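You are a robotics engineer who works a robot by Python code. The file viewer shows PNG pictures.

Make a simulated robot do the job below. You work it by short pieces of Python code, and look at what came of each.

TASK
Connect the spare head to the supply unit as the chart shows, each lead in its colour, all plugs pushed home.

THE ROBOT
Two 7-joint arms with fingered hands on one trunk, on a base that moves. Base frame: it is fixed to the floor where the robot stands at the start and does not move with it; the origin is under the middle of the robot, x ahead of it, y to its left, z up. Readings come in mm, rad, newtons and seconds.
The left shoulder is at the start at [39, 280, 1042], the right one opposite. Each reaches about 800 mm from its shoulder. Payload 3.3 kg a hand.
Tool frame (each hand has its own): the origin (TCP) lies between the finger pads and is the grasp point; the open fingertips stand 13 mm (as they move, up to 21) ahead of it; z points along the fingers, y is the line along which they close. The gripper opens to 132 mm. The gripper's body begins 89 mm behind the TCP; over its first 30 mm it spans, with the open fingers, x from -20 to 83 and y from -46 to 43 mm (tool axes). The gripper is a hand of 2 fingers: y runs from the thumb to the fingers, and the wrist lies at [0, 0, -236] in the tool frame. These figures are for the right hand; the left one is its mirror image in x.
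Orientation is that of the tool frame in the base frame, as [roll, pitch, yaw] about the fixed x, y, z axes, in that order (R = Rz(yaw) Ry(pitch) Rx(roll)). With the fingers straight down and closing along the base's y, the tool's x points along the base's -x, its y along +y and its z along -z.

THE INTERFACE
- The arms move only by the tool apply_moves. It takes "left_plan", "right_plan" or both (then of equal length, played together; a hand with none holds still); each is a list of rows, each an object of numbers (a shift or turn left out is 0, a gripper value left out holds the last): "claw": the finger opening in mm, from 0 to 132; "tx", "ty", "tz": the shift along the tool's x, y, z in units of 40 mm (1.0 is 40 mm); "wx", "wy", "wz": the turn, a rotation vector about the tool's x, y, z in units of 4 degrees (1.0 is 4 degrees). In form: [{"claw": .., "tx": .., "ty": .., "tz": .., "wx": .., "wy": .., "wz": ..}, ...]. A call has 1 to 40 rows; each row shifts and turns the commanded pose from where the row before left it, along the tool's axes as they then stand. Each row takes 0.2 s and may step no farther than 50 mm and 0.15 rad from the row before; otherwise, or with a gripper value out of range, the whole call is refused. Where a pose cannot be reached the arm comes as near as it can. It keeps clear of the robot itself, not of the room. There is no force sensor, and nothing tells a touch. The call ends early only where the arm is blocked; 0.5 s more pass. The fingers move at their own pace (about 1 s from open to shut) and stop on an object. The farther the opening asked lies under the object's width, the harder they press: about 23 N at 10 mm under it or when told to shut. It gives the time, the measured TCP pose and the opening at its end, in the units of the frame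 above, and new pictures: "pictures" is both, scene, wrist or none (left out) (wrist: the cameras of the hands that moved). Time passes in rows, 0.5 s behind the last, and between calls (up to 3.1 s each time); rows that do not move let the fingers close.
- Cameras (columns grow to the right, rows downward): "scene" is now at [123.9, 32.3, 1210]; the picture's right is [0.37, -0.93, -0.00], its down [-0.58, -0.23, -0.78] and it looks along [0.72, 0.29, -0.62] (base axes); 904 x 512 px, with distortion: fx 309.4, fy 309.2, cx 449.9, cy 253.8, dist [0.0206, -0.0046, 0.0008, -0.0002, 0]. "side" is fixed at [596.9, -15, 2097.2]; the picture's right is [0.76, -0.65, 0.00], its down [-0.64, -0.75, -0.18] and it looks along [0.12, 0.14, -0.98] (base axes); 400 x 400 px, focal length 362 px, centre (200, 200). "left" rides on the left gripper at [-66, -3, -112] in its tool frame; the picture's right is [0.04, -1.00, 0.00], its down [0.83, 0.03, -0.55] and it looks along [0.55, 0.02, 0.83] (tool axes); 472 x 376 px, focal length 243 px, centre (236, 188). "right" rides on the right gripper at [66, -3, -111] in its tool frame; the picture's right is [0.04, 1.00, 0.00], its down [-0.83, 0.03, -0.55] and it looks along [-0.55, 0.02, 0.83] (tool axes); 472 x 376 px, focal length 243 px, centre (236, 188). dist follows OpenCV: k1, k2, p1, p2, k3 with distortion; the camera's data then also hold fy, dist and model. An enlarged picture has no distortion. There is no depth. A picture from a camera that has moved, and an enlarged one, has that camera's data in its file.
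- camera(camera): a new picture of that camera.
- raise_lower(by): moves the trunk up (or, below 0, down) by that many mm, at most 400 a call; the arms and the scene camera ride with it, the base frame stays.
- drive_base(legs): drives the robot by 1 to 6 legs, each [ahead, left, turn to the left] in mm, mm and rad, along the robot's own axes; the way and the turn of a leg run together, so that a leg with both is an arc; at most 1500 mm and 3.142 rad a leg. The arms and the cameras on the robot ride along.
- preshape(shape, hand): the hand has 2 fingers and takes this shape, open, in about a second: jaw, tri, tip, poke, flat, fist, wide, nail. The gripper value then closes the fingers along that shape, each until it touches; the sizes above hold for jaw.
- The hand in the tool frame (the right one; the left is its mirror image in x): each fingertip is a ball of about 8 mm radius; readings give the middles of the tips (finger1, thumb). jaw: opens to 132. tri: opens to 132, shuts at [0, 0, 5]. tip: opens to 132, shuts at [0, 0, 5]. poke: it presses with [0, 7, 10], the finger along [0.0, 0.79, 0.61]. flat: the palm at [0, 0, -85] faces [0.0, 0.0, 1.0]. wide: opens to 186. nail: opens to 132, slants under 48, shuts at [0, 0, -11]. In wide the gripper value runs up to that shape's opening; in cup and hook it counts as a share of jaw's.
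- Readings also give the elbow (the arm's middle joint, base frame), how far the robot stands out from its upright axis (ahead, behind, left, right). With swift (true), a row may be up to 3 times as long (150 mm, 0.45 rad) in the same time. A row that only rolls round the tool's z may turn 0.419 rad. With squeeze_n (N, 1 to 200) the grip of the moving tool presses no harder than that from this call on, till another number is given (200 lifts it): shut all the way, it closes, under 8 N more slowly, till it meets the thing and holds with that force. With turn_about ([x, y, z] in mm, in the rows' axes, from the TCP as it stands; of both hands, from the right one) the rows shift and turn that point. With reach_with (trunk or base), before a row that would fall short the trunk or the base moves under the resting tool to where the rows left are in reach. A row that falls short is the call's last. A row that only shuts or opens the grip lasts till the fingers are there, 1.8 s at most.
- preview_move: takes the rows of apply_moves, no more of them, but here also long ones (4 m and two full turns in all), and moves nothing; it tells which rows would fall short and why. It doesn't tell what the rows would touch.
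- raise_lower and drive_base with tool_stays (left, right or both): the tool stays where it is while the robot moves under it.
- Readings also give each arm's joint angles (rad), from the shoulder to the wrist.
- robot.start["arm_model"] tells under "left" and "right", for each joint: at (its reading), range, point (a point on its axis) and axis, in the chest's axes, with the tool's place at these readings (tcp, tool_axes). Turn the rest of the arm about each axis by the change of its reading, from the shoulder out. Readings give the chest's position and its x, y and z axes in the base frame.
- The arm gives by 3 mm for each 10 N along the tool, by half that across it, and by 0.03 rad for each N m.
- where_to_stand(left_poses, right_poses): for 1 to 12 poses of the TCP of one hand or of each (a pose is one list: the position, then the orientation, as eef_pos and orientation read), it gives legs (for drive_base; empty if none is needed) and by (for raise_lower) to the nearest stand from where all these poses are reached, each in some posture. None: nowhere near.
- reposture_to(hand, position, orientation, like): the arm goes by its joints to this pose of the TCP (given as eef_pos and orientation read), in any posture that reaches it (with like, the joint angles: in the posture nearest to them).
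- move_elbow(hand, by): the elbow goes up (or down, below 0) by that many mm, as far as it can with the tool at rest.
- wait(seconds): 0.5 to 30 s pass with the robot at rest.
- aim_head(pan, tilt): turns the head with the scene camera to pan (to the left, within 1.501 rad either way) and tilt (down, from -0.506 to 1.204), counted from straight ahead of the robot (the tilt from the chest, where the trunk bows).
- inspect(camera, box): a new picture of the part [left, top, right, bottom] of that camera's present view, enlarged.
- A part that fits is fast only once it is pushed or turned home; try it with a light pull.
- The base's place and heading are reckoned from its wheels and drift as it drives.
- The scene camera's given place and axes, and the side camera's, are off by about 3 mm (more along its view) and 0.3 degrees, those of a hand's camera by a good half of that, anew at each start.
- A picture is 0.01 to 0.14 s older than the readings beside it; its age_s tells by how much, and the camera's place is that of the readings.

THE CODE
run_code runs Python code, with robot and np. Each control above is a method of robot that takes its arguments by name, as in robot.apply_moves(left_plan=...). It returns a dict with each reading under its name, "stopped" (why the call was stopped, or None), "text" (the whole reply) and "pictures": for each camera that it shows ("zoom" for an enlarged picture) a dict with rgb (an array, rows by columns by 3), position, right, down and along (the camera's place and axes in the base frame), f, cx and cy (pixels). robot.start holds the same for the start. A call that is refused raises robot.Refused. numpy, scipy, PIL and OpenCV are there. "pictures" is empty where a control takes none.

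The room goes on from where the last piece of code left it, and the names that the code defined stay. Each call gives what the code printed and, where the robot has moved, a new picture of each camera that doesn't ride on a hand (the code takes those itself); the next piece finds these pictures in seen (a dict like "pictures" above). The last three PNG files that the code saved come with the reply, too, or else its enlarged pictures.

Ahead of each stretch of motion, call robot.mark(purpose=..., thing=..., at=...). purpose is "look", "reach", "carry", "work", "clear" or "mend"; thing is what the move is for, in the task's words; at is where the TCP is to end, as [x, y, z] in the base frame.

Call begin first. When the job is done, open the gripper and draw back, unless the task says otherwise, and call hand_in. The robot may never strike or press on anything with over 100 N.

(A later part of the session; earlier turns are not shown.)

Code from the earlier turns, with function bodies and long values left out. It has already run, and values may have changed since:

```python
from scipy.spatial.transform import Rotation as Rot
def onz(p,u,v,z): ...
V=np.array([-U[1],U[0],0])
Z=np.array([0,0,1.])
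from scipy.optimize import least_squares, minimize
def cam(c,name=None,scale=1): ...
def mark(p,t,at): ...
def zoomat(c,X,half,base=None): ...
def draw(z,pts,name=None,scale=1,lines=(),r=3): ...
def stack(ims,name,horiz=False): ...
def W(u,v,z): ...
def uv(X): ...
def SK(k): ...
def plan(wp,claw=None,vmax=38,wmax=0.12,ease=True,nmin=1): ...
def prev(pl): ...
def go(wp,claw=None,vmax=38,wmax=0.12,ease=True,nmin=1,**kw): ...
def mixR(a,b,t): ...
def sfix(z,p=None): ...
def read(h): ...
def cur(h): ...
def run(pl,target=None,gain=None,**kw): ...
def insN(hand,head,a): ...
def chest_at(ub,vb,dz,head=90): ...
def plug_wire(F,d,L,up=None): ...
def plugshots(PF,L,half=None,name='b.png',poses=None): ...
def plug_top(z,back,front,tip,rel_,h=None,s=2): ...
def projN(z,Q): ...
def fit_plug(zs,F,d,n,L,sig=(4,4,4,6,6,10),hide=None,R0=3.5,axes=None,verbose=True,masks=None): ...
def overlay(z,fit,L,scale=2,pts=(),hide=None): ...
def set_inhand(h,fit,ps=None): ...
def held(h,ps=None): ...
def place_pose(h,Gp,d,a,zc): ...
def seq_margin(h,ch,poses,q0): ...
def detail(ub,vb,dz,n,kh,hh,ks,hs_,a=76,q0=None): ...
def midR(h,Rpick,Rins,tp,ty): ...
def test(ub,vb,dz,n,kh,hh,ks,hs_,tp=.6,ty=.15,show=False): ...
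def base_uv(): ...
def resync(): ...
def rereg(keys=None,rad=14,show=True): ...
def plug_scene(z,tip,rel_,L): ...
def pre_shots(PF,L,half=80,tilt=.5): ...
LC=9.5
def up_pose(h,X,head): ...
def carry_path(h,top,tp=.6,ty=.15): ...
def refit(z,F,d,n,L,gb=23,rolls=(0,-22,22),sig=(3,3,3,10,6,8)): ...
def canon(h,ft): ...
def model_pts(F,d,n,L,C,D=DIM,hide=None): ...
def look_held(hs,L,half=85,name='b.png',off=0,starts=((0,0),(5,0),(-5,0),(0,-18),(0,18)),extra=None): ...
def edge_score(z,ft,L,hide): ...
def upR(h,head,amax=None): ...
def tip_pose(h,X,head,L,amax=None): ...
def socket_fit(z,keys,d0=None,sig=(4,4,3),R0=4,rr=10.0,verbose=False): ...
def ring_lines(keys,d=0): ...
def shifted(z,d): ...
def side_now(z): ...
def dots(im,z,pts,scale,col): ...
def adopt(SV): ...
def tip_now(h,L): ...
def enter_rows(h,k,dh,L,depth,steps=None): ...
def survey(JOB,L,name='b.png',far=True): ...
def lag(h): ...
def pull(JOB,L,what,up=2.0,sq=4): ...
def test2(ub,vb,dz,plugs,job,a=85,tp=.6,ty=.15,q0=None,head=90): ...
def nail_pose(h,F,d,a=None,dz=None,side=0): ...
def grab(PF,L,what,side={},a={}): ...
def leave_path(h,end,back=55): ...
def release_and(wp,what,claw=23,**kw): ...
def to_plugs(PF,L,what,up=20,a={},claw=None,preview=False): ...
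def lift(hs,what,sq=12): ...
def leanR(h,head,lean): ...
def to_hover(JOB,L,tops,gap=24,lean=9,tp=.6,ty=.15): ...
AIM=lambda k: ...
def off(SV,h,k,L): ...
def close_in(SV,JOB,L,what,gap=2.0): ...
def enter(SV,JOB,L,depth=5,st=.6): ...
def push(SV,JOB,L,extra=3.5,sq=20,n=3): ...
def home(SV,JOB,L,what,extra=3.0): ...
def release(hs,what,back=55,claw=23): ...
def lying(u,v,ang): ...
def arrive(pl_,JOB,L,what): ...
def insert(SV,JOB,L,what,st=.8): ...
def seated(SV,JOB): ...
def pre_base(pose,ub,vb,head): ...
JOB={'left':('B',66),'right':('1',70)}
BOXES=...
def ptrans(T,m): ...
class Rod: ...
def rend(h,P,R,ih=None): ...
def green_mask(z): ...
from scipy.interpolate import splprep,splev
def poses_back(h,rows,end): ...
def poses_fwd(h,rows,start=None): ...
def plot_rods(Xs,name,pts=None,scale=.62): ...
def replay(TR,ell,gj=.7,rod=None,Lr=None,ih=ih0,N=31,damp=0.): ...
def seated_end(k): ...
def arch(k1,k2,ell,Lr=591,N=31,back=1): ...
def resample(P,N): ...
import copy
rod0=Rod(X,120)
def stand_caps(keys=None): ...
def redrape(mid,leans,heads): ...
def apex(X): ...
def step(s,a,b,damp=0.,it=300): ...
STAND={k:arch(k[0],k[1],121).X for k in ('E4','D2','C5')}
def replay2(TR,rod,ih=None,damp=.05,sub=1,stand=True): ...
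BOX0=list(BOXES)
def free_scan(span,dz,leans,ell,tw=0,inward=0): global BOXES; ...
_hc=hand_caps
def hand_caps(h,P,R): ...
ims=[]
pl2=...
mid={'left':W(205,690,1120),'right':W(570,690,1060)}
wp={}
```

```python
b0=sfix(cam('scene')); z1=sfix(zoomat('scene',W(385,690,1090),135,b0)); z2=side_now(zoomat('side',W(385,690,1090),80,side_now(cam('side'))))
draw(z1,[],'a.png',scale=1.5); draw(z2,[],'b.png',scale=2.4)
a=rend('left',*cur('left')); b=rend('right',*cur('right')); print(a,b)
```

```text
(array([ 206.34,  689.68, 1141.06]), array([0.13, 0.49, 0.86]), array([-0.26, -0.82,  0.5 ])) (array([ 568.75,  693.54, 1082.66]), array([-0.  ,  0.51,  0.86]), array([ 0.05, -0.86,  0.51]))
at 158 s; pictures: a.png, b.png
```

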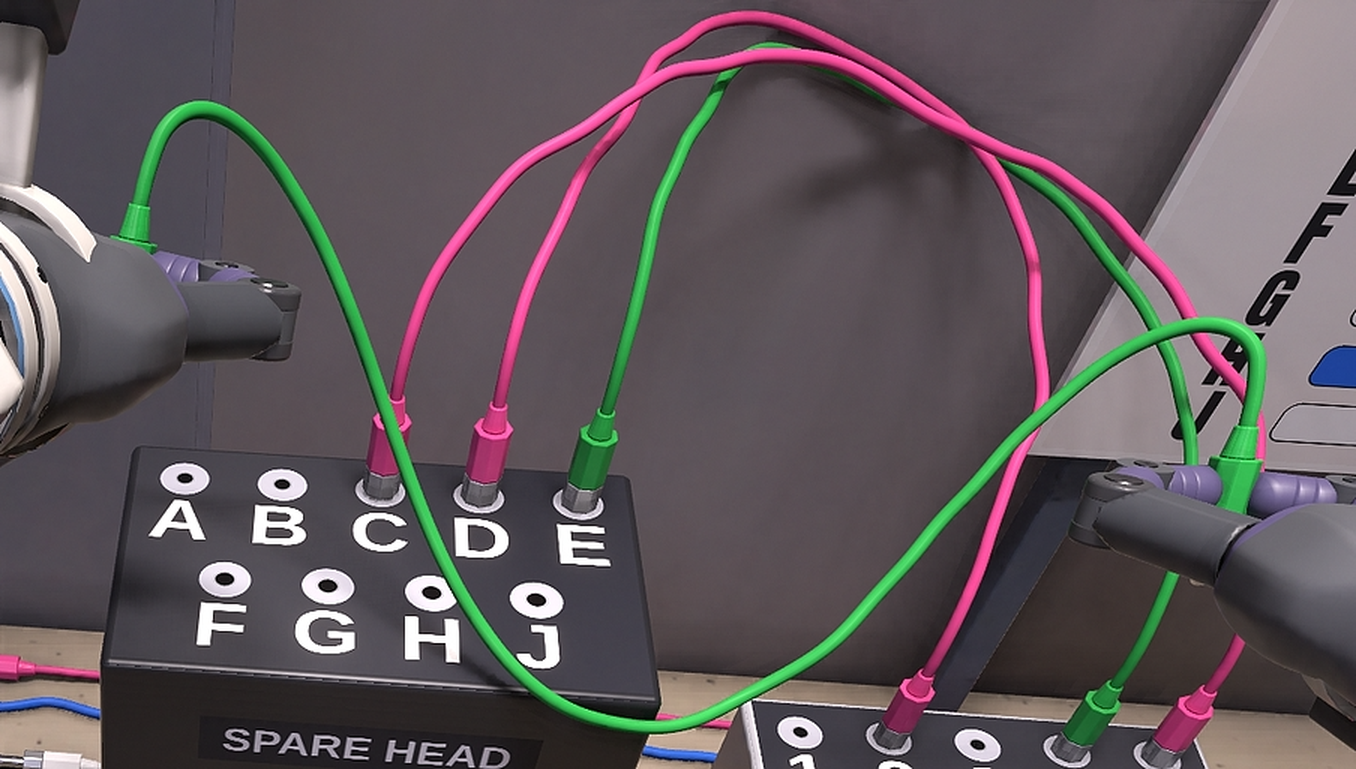

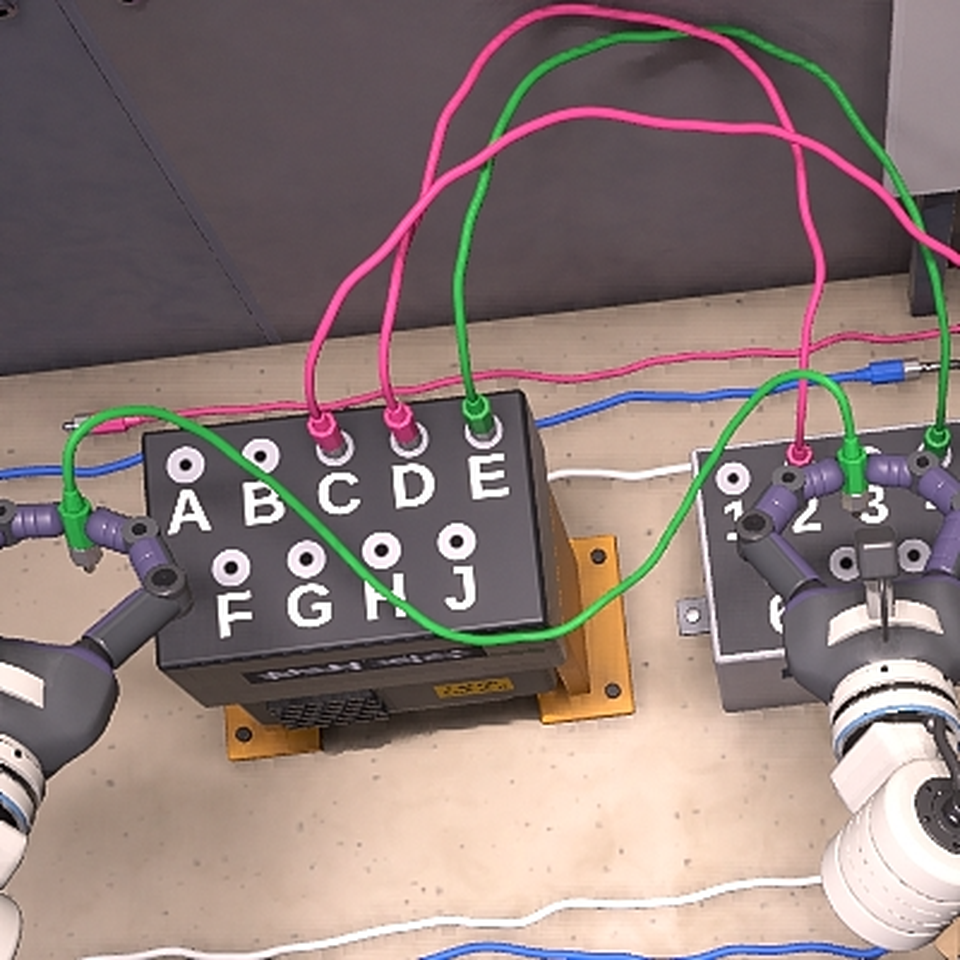

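```python
def tri_curve(z1,p1,z2,p2,n=40):
    c=[]
    for z,p in ((z1,p1),(z2,p2)):
        q=np.array(splev(np.linspace(0,1,300),splprep(np.array(p,float).T,s=0)[0])).T; c.append(q)
    return c
def fit_curve(zs,ps,A,B,N=31,X0=None):
    from scipy.spatial import cKDTree
    cs=[np.array(splev(np.linspace(0,1,1500),splprep(np.array(p,float).T,s=0)[0])).T for p in ps]; tr=[cKDTree(c) for c in cs]
    def f(x):
        X=np.vstack([A,x.reshape(-1,3),B]); Xw=np.array([W(*p) for p in X]); r=[]
        for z,t,c in zip(zs,tr,cs): q=projN(z,Xw); r.append((q-c[t.query(q)[1]]).ravel())
        l=np.linalg.norm(np.diff(X,axis=0),axis=1); r.append((l-l.mean())*.5); r.append(np.diff(X,3,axis=0).ravel()*.15); return np.concatenate(r)
    s=least_squares(f,X0[1:-1].ravel(),max_nfev=60); X=np.vstack([A,s.x.reshape(-1,3),B]); print('len',np.linalg.norm(np.diff(X,axis=0),axis=1).sum(),'rms',np.sqrt(np.mean(s.fun**2))); return X
p1=np.array([(140,205),(157,140),(200,108),(255,140),(315,230),(375,375),(435,540),(490,640),(560,705),(650,727),(730,705),(830,645),(940,520),(1050,408),(1140,345),(1210,325),(1255,355),(1246,428)])/1.5
p2=np.array([(72,492),(74,440),(125,412),(185,427),(260,475),(340,550),(400,603),(460,637),(540,636),(590,615),(650,565),(700,480),(750,405),(805,375),(840,395),(852,437)])/2.4
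X0,_=resample([a[0],[235,725,1175],[290,700,1120],[350,630,1030],[410,625,1005],[470,670,1050],[530,730,1115],b[0]],31)
XO=fit_curve([z1,z2],[p1,p2],a[0],b[0],X0=X0); print(XO.round(0).tolist())
ims=[]
for ell,gj,ph in ((90,.7,0),(105,.7,0),(120,.7,0)):
    r=Rod(XO,ell,gj); r.off=r.twist(XO,a,b); r.phi=0.; Xs=[]
    for i in range(12): Xs.append(r.step(a,b,damp=.1 if i<9 else 0).copy())
    print(ell,apex(r.X),np.degrees(r.phi),'true twist',np.degrees(r.off-rod0.off)); ims.append(plot_rods(Xs,None,XO).crop((50,130,1400,480)))
stack(ims,'a.png')
```

```text
len 592.078447667588 rms 0.7165938744583149
[[206.0, 690.0, 1141.0], [210.0, 694.0, 1161.0], [219.0, 706.0, 1164.0], [228.0, 716.0, 1158.0], [238.0, 721.0, 1148.0], [249.0, 721.0, 1136.0], [260.0, 717.0, 1121.0], [271.0, 712.0, 1105.0], [281.0, 705.0, 1088.0], [290.0, 697.0, 1071.0], [300.0, 687.0, 1054.0], [310.0, 676.0, 1038.0], [322.0, 664.0, 1022.0], [336.0, 652.0, 1008.0], [355.0, 642.0, 995.0], [376.0, 638.0, 986.0], [398.0, 639.0, 983.0], [419.0, 644.0, 986.0], [437.0, 650.0, 995.0], [451.0, 654.0, 1008.0], [462.0, 659.0, 1025.0], [471.0, 665.0, 1042.0], [480.0, 674.0, 1057.0], [492.0, 685.0, 1069.0], [505.0, 698.0, 1078.0], [519.0, 710.0, 1085.0], [533.0, 720.0, 1091.0], [545.0, 723.0, 1099.0], [556.0, 716.0, 1105.0], [567.0, 704.0, 1102.0], [569.0, 694.0, 1083.0]]
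90 [ 369.  659. 1001.] 3.6412187818147768 true twist 36.232688361978866
105 [ 375.  827. 1035.] -16.00680822361093 true twist 36.232688361978866
120 [ 380.  851. 1082.] -12.664847684724933 true twist 36.232688361978866
at 158 s; pictures: a.png
```

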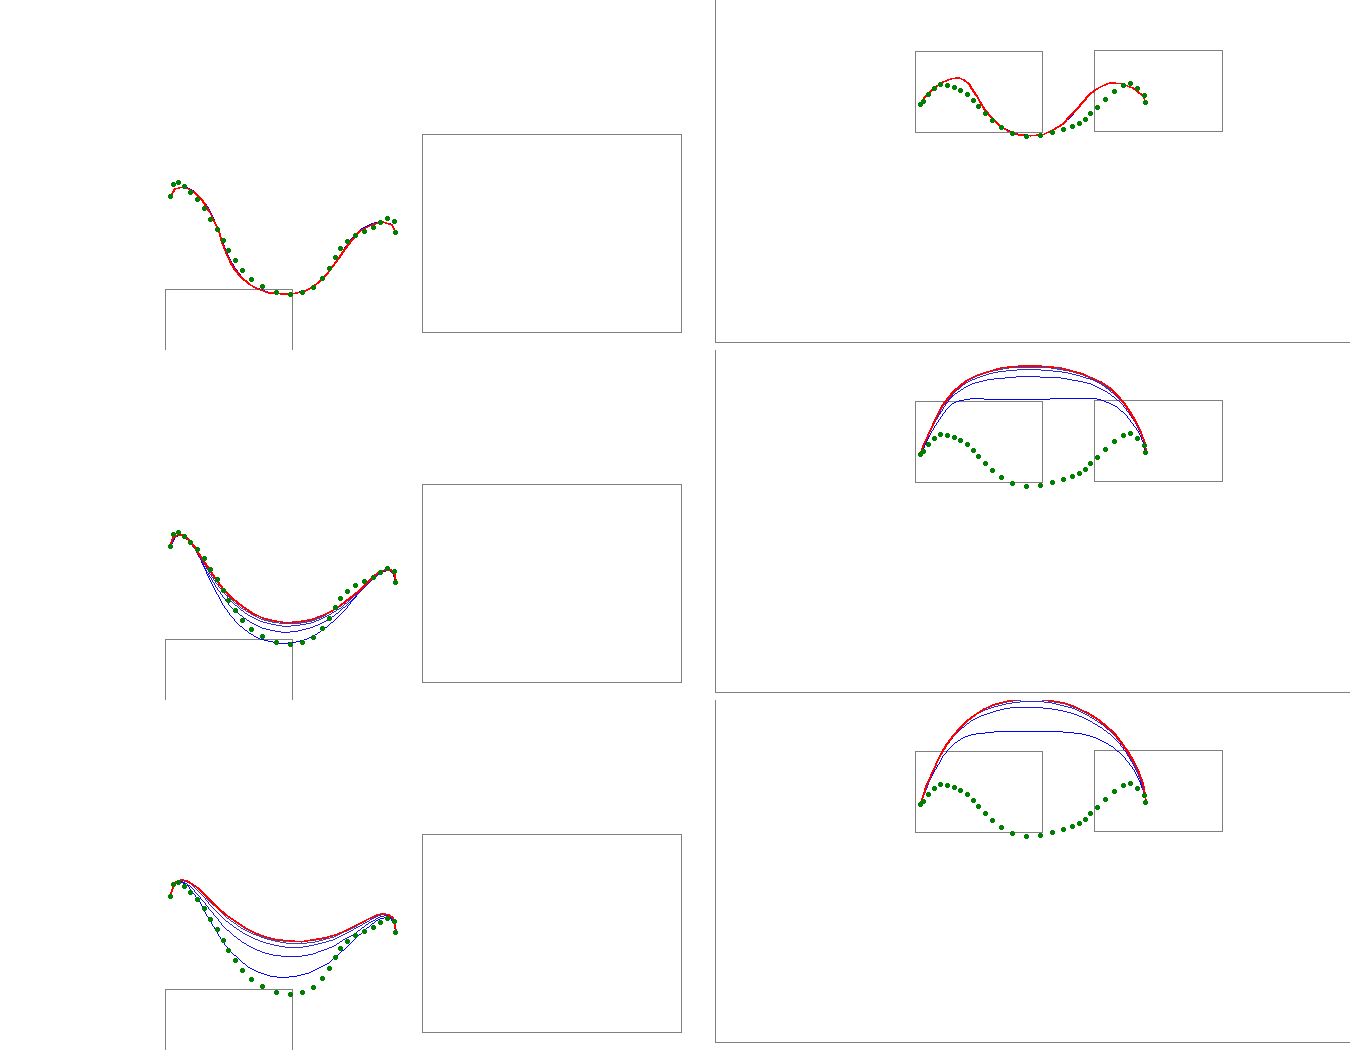

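```python
wp={'left':[(W(205,690,1225),leanR('left',76,24))],'right':[(W(565,690,1180),leanR('right',90,24))]}
pl2=plan(wp,vmax=32); r=robot.preview_move(**pl2); print(r['text'][:300])
if 'every row' in r['text']:
    mark('mend','green cable',wp['left'][0][0]); run(pl2,gain=.7)
```

```text
right hand would fall short: row 5 (row 5: joint 5, 7 at its end (1 is at the shoulder); short by 19.0 mm and 0.017 rad; another posture of the arm reaches the last pose; with reach_with the robot looks for a place from which the rows are in reach)
left fingertips at the last pose, as now bent (base
at 158 s; pictures: scene, side
```

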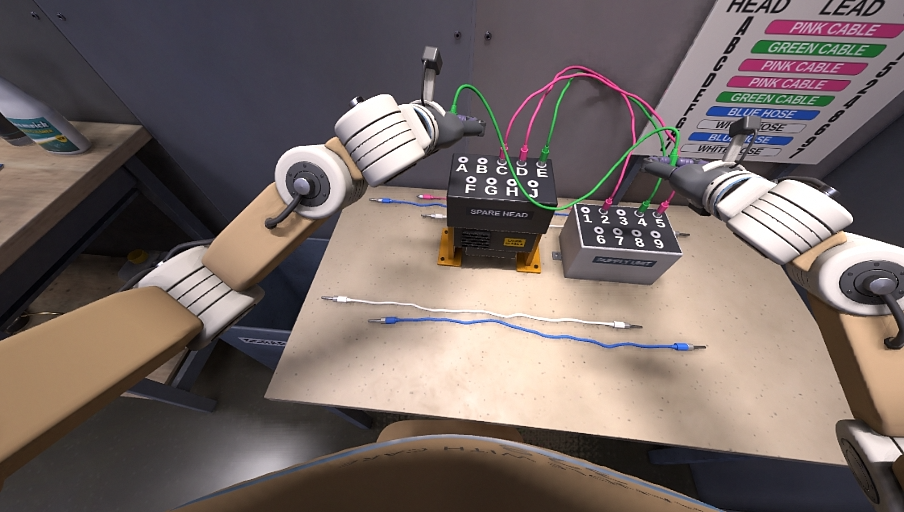

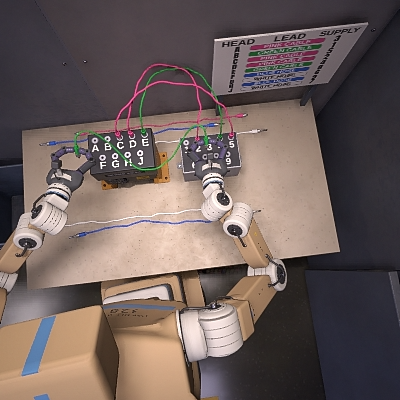

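```python
for zr,hr,lr,ur in [(1165,100,16,575),(1160,105,14,575),(1150,100,14,575),(1140,100,12,575)]:
    wp={'left':[(W(200,690,1215),leanR('left',72,20))],'right':[(W(ur,690,zr),leanR('right',hr,lr))]}
    pl2=plan(wp,vmax=32); r=robot.preview_move(**pl2); print(zr,hr,lr,r['text'][:140])
    if 'every row' in r['text']:
        mark('mend','green cable',wp['left'][0][0]); run(pl2,gain=.7); break
```

```text
1165 100 16 every row is in reach
left fingertips at the last pose, as now bent (base frame): [[511.0, 479.0, 1218.0], [527.0, 459.0, 1218.0]]
right fin
left read [ 199.7  690.1 1216. ] lag [-0.3  0.1  1. ] rot [-0.3  0.3  0.1] grip 8.8 q [ 0.91  0.03 -0.65  1.87 -0.34 -1.27  2.4 ]
right read [ 572.   688.5 1165.4] lag [-3.  -1.5  0.4] rot [-0.1  0.  -0.2] grip 8.6 q [ 0.22  0.77  0.13  2.23 -0.59 -0.77  2.74]
at 160 s; pictures: scene, side
```

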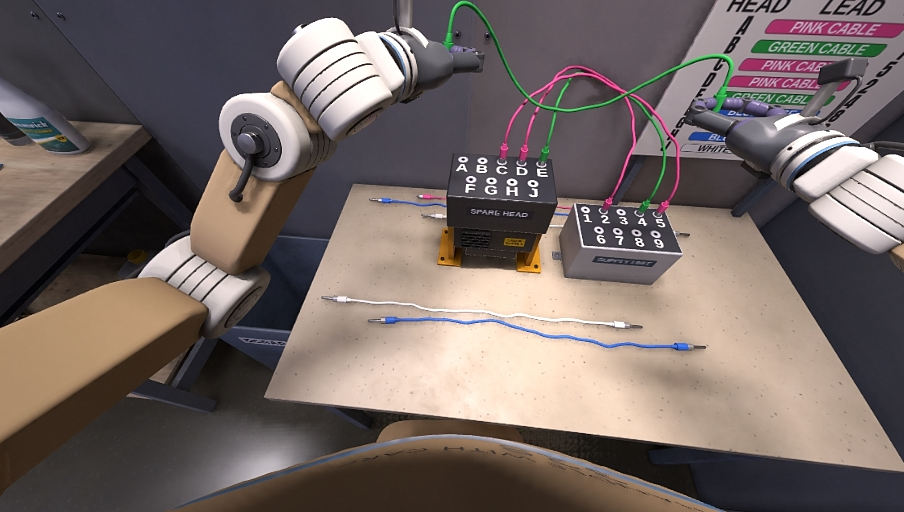

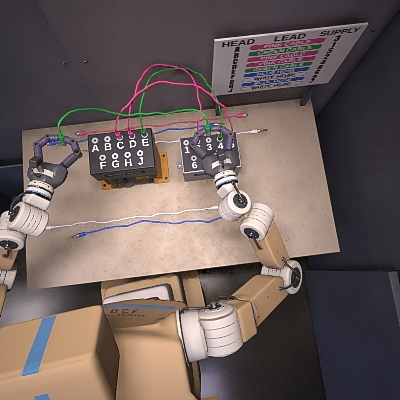

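```python
b0=sfix(cam('scene')); z1=sfix(zoomat('scene',W(400,720,1160),160,b0)); z2=side_now(zoomat('side',W(385,770,1130),95,side_now(cam('side'))))
draw(z1,[],'a.png',scale=1.5); draw(z2,[],'b.png',scale=2.4)
a=rend('left',*cur('left')); b=rend('right',*cur('right')); print(a,b)
```

```text
(array([ 199.59,  686.79, 1236.74]), array([0.11, 0.33, 0.94]), array([-0.33, -0.88,  0.35])) (array([ 571.82,  686.98, 1185.64]), array([-0.05,  0.27,  0.96]), array([ 0.21, -0.94,  0.28]))
at 160 s; pictures: a.png, b.png
```

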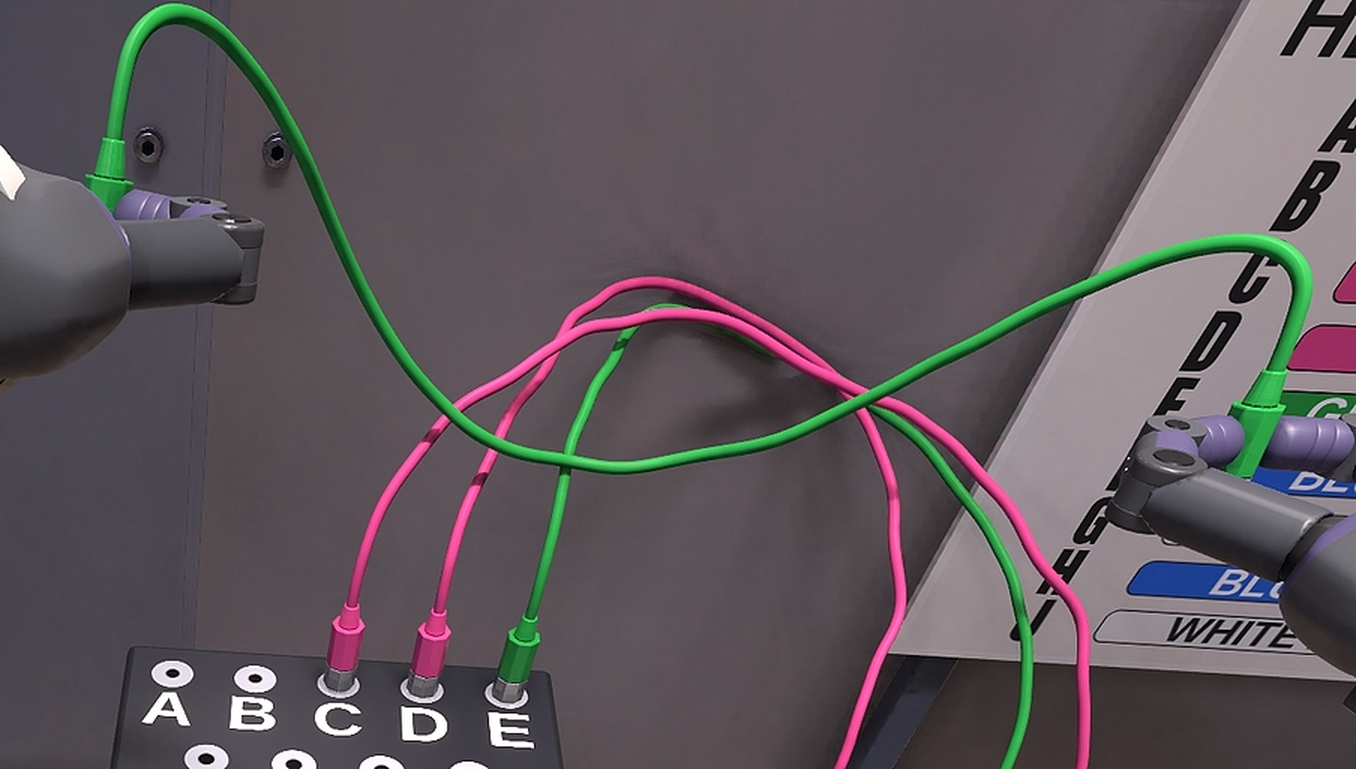

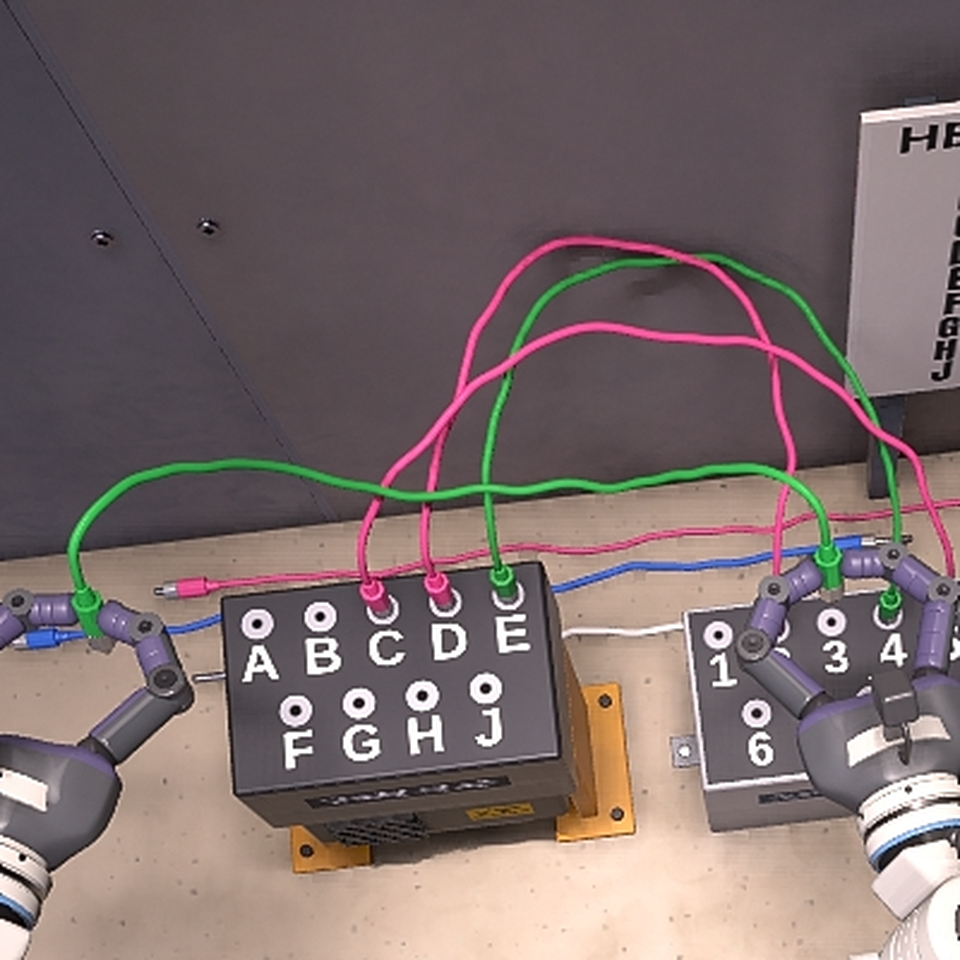

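```python
p1=np.array([(114,140),(128,60),(172,12),(225,38),(290,130),(345,255),(400,355),(470,428),(550,458),(630,467),(720,453),(790,435),(880,392),(980,340),(1090,285),(1180,252),(1240,242),(1292,265),(1298,320),(1275,372)])/1.5
p2=np.array([(80,582),(80,530),(125,485),(180,467),(250,464),(330,482),(420,497),(490,490),(560,484),(610,488),(680,476),(750,468),(800,480),(823,515),(826,545)])/2.4
X0,_=resample([a[0],[230,730,1270],[290,750,1190],[340,765,1110],[410,765,1090],[480,750,1160],[540,730,1215],b[0]],31)
XO=fit_curve([z1,z2],[p1,p2],a[0],b[0],X0=X0); print(XO.round(0).tolist())
ims=[]
for ell in (80,90,100,110):
    r=Rod(XO,ell,.7); r.off=rod0.off; r.phi=(r.twist(XO,a,b)-r.off+np.pi)%(2*np.pi)-np.pi; Xs=[]
    for i in range(12): Xs.append(r.step(a,b,damp=.1 if i<9 else 0).copy())
    print(ell,apex(r.X),apex(XO),np.degrees(r.phi)); ims.append(plot_rods(Xs,None,XO).crop((50,50,1400,400)))
stack(ims,'a.png'); print(STAND['E4'][:12].round(0).tolist())
```

```text
len 586.6439551705632 rms 0.5042486211416253
[[200.0, 687.0, 1237.0], [201.0, 693.0, 1255.0], [210.0, 706.0, 1263.0], [219.0, 720.0, 1259.0], [229.0, 732.0, 1251.0], [239.0, 742.0, 1239.0], [250.0, 752.0, 1223.0], [260.0, 760.0, 1205.0], [270.0, 766.0, 1186.0], [282.0, 771.0, 1167.0], [293.0, 773.0, 1150.0], [306.0, 774.0, 1135.0], [319.0, 774.0, 1121.0], [334.0, 775.0, 1110.0], [350.0, 776.0, 1102.0], [368.0, 778.0, 1097.0], [387.0, 780.0, 1092.0], [406.0, 780.0, 1092.0], [424.0, 777.0, 1097.0], [441.0, 770.0, 1106.0], [456.0, 762.0, 1116.0], [471.0, 756.0, 1129.0], [484.0, 751.0, 1144.0], [497.0, 745.0, 1158.0], [510.0, 740.0, 1173.0], [523.0, 734.0, 1187.0], [536.0, 727.0, 1199.0], [548.0, 720.0, 1209.0], [560.0, 708.0, 1213.0], [570.0, 694.0, 1205.0], [572.0, 687.0, 1186.0]]
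80 [ 372.  764. 1089.] [ 371.  775. 1111.] 13.670492626398667
90 [ 374.  787. 1111.] [ 371.  775. 1111.] 14.91864347885008
100 [ 376.  810. 1138.] [ 371.  775. 1111.] 16.444667644039068
110 [ 380.  829. 1173.] [ 371.  775. 1111.] 17.583483304970393
[[379.0, 755.0, 1032.0], [379.0, 758.0, 1052.0], [381.0, 765.0, 1070.0], [383.0, 777.0, 1085.0], [387.0, 793.0, 1097.0], [392.0, 810.0, 1106.0], [399.0, 828.0, 1110.0], [407.0, 846.0, 1112.0], [417.0, 863.0, 1111.0], [428.0, 879.0, 1107.0], [440.0, 893.0, 1102.0], [454.0, 905.0, 1095.0]]
at 160 s; pictures: a.png
```

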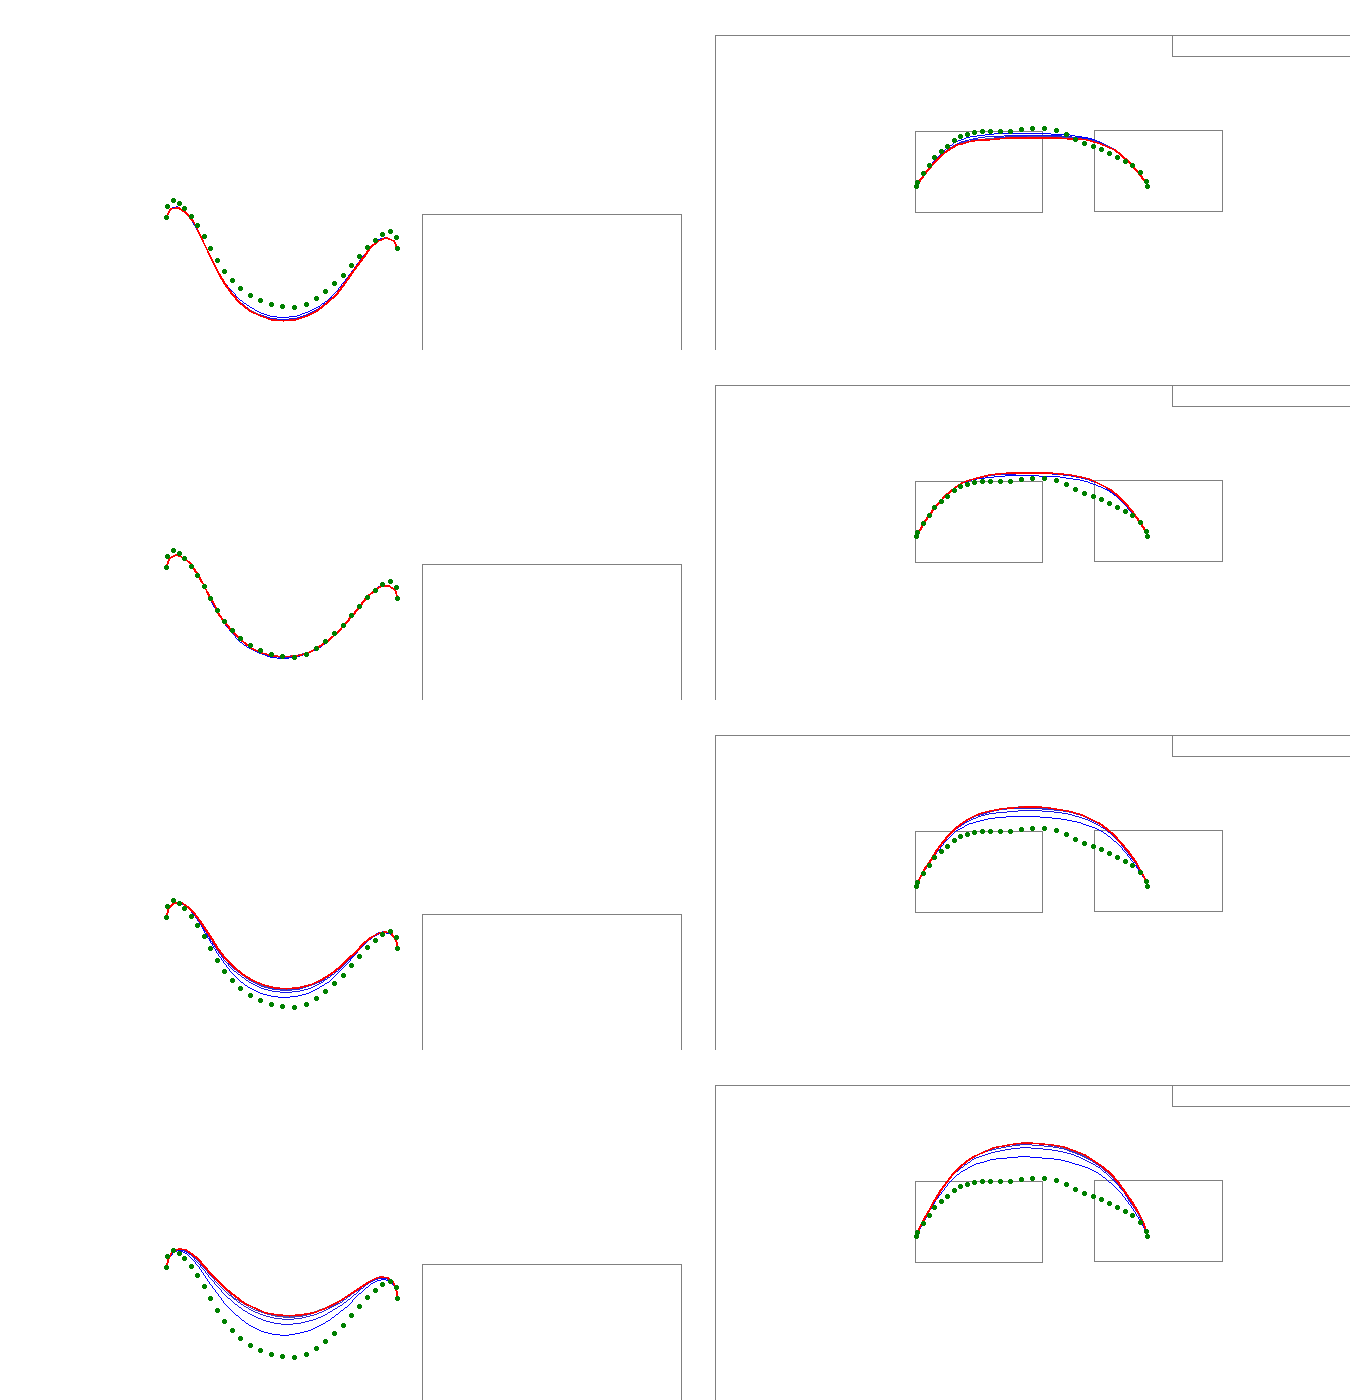

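```python
def stand_caps(keys=None):
    C=[]
    for k,X in STAND.items():
        if keys is None or k in keys: C+=[np.r_[X[i]+[0,6,-8],X[i+3]+[0,6,-8],13] for i in range(0,30,3)]
    return C
wp={}
for h,(k,hd),m1,m2 in (('left',JOB['left'],(W(175,775,1235),leanR('left',72,20)),(W(240,760,1150),leanR('left',68,12))),('right',JOB['right'],(W(590,770,1170),leanR('right',98,18)),(W(515,735,1060),leanR('right',80,12)))):
    hv=tip_pose(h,SK(k)+Z*24,hd,LC); wp[h]=[m1,m2,(hv[0]+Z*40-V*8,mixR(m2[1],hv[1],.65)),hv]
pl2=plan(wp,vmax=32,wmax=.1); prev(pl2)
TR2={h:poses_fwd(h,pl2[h+'_plan']) for h in JOB}; ims=[]
for ell in (88,100,118):
    r=Rod(XO,ell,.7); r.off=rod0.off; r.phi=(r.twist(XO,a,b)-r.off+np.pi)%(2*np.pi)-np.pi
    r2,Xs=replay2({h:TR2[h]+TR2[h][-1:]*3 for h in JOB},r,damp=.15,sub=2); print(ell,apex(Xs[-1]),Xs[-1][:,1].min())
    ims.append(plot_rods(Xs[::2]+Xs[-1:],None,np.vstack(list(STAND.values()))).crop((50,50,1400,480)))
stack(ims,'a.png')
```

```text
rows 14 | every row is in reach
left fingertips at the last pose, as now bent (base frame): [[608.0, 516.0, 1045.0], [621.0, 495.0, 1046.0]]
right fingertips at the last pose, as now bent (base frame): [[837.0, 368.0, 925.0], [821.0, 386.0, 925.0]]
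88 [365. 883. 903.] 762.8268809536893
100 [371. 913. 941.] 762.8268809536893
118 [ 422.  917. 1081.] 762.8268809536893
at 160 s; pictures: scene, side, a.png
```

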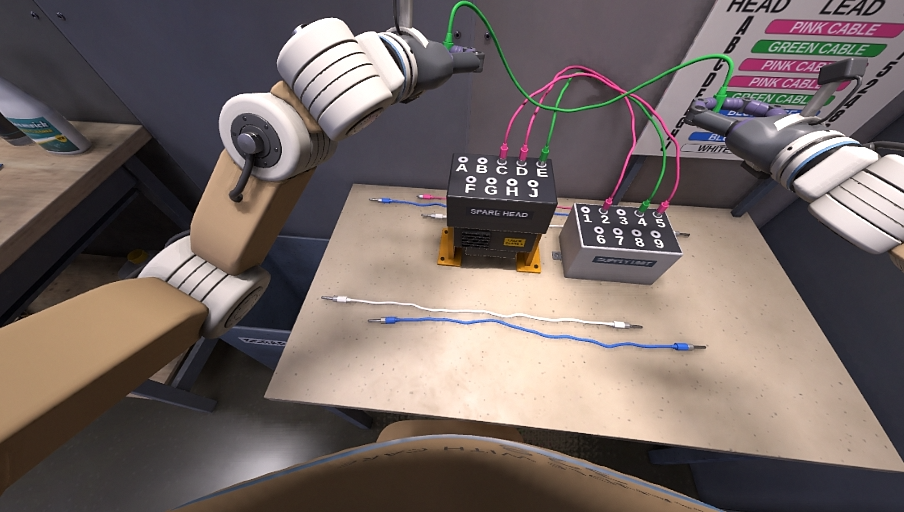

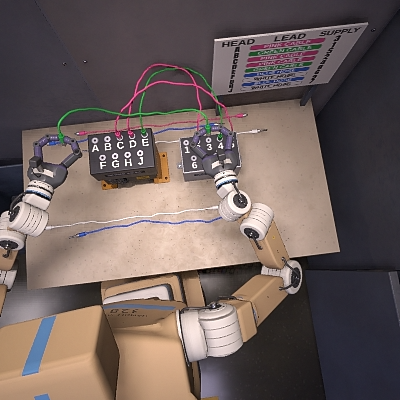

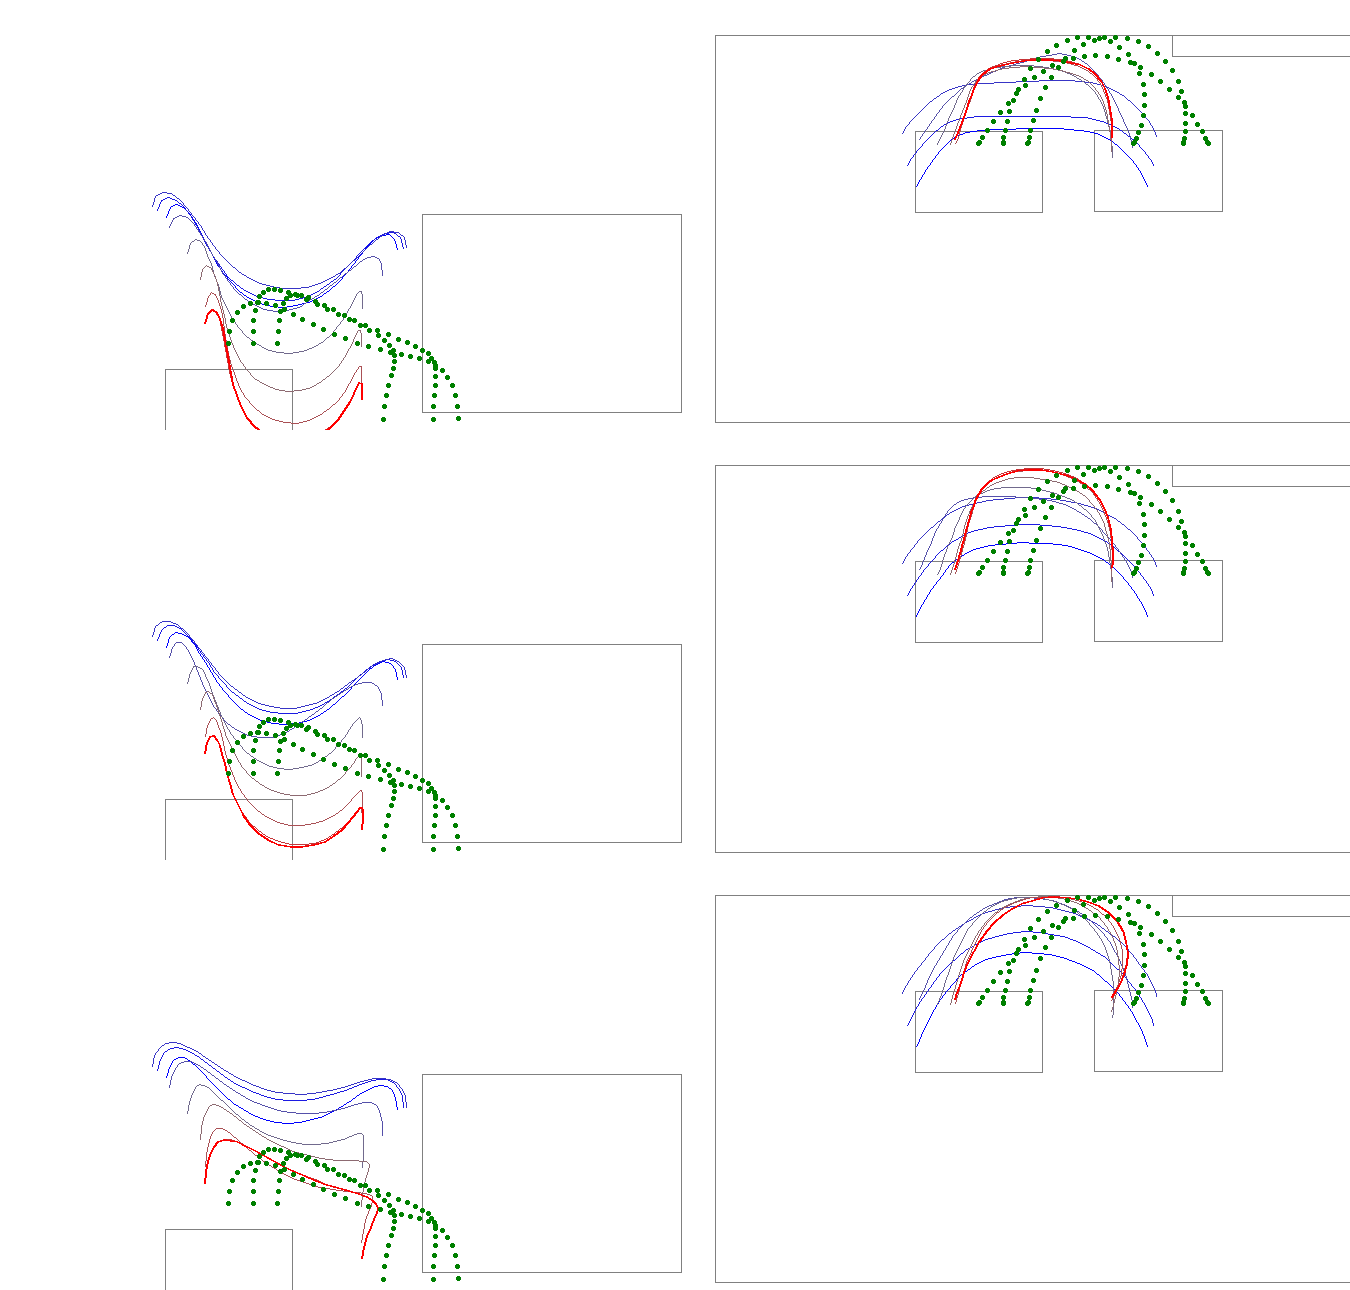

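```python
SV=arrive(pl2,JOB,LC,'green cable')
```

```text
left read [ 264.8  768.2 1041.9] lag [ 0.1 -1.3 -3.3] rot [ 0.2 -0.1  0.2] grip 8.3 q [ 0.79 -0.09 -1.    1.05  0.28 -0.26  2.14]
right read [514.2 767.5 925.2] lag [-1.5 -0.6  1. ] rot [ 0.  -0.1  0.1] grip 8.3 q [ 0.42 -0.01 -0.53  1.02  0.9  -0.09  1.86]
left in hand: face [ 22.   -0.7 -11.8] a 95.5 yaw 0.6 | grip 21.9 behind face, e 2.3
   scores [0.74, 0.74, 0.74, 0.74, 0.51] roll 2  world tilt (u,v) [-2.9 -7.8]
right in hand: face [-21.5  -1.3 -11. ] a 101.1 yaw 0.2 | grip 20.9 behind face, e 5.2
   scores [0.63, 0.69, 0.63, 0.62, 0.62] roll 1  world tilt (u,v) [ -5.5 -12.7]
left dh [ 0.3 -2.4 -0.6] | hand tip [ 0.7  2.4 21.1] face z 30.5 tilt [-2.7 -7.1] | all tip [ 0.6  2.  21.7] face z 31.2 tilt [-2.3 -6.6]
left in hand: face [ 21.5  -0.6 -12.3] a 94.2 yaw 0.5 | grip 21.4 behind face, e 1.3
right dh [ 0.5  0.3 -1. ] | hand tip [-2.9 -2.3 26.2] face z 35.3 tilt [ -6.4 -15.2] | all tip [-2.9 -2.  26.1] face z 35.2 tilt [ -6.2 -14.6]
right in hand: face [-21.6  -1.4 -11.4] a 103.2 yaw 0.2 | grip 20.9 behind face, e 5.5
at 163 s; pictures: scene, side, b.png
```

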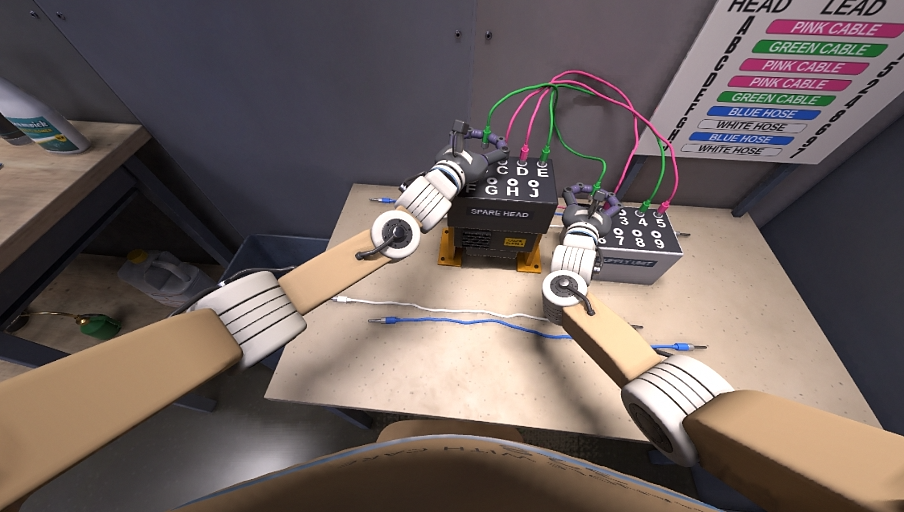

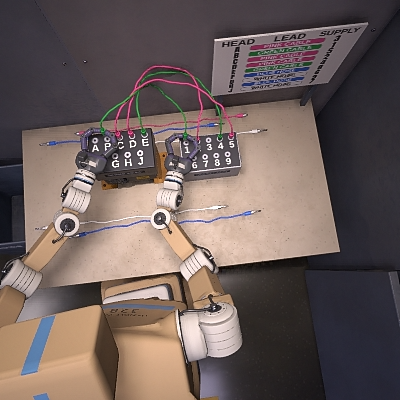

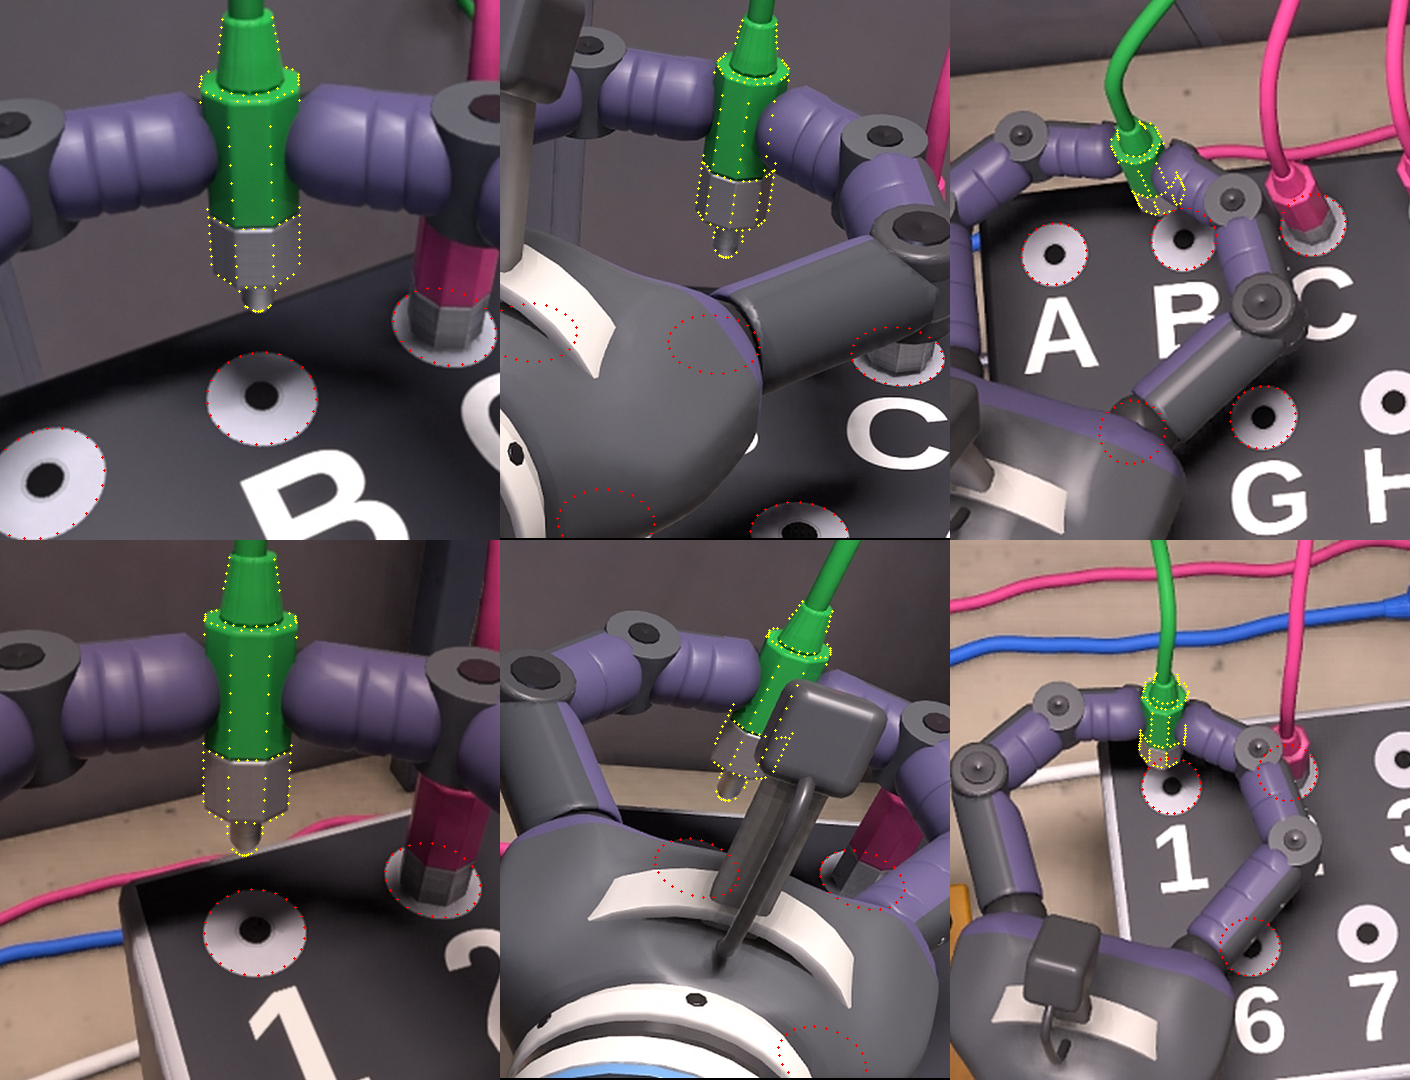

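```python
zd=SV['right']['views'][2]; P,R=read('right')
def px(x,y): return ((x-950+40)/1.35,(y-540)/1.35)
for nm,p in (('DIP R',(1257,747)),('DIP L',(1058,697)),('PIP R',(1294,838)),('PIP L',(978,770))):
    X=onz(zd,*px(*p),P[2]+10); print(nm,uv(X).round(1),(R.T@(X-P)).round(1))
print(uv(SK('2')),uv(P), np.degrees(np.arcsin(R[2,2])))
b0=sfix(cam('scene')); z1=sfix(zoomat('scene',W(450,650,900),60,b0)); z2=side_now(zoomat('side',W(470,690,900),36,side_now(cam('side'))))
stack([draw(z1,[],scale=1.1),draw(z2,[],scale=1.4)],'a.png',True)
```

```text
DIP R [538.5 742.1 935.2] [  9.8  31.4 -15.9]
DIP L [476.3 766.7 935.2] [  8.7 -35.5 -14.3]
PIP R [546.8 710.1 935.2] [  8.7  50.2 -43.1]
PIP L [447.9 745.  935.2] [  6.8 -54.6 -44.4]
[549.6 755.6 870. ] [514.2  767.48 925.2 ] -2.915247886019221
at 163 s; pictures: a.png
```

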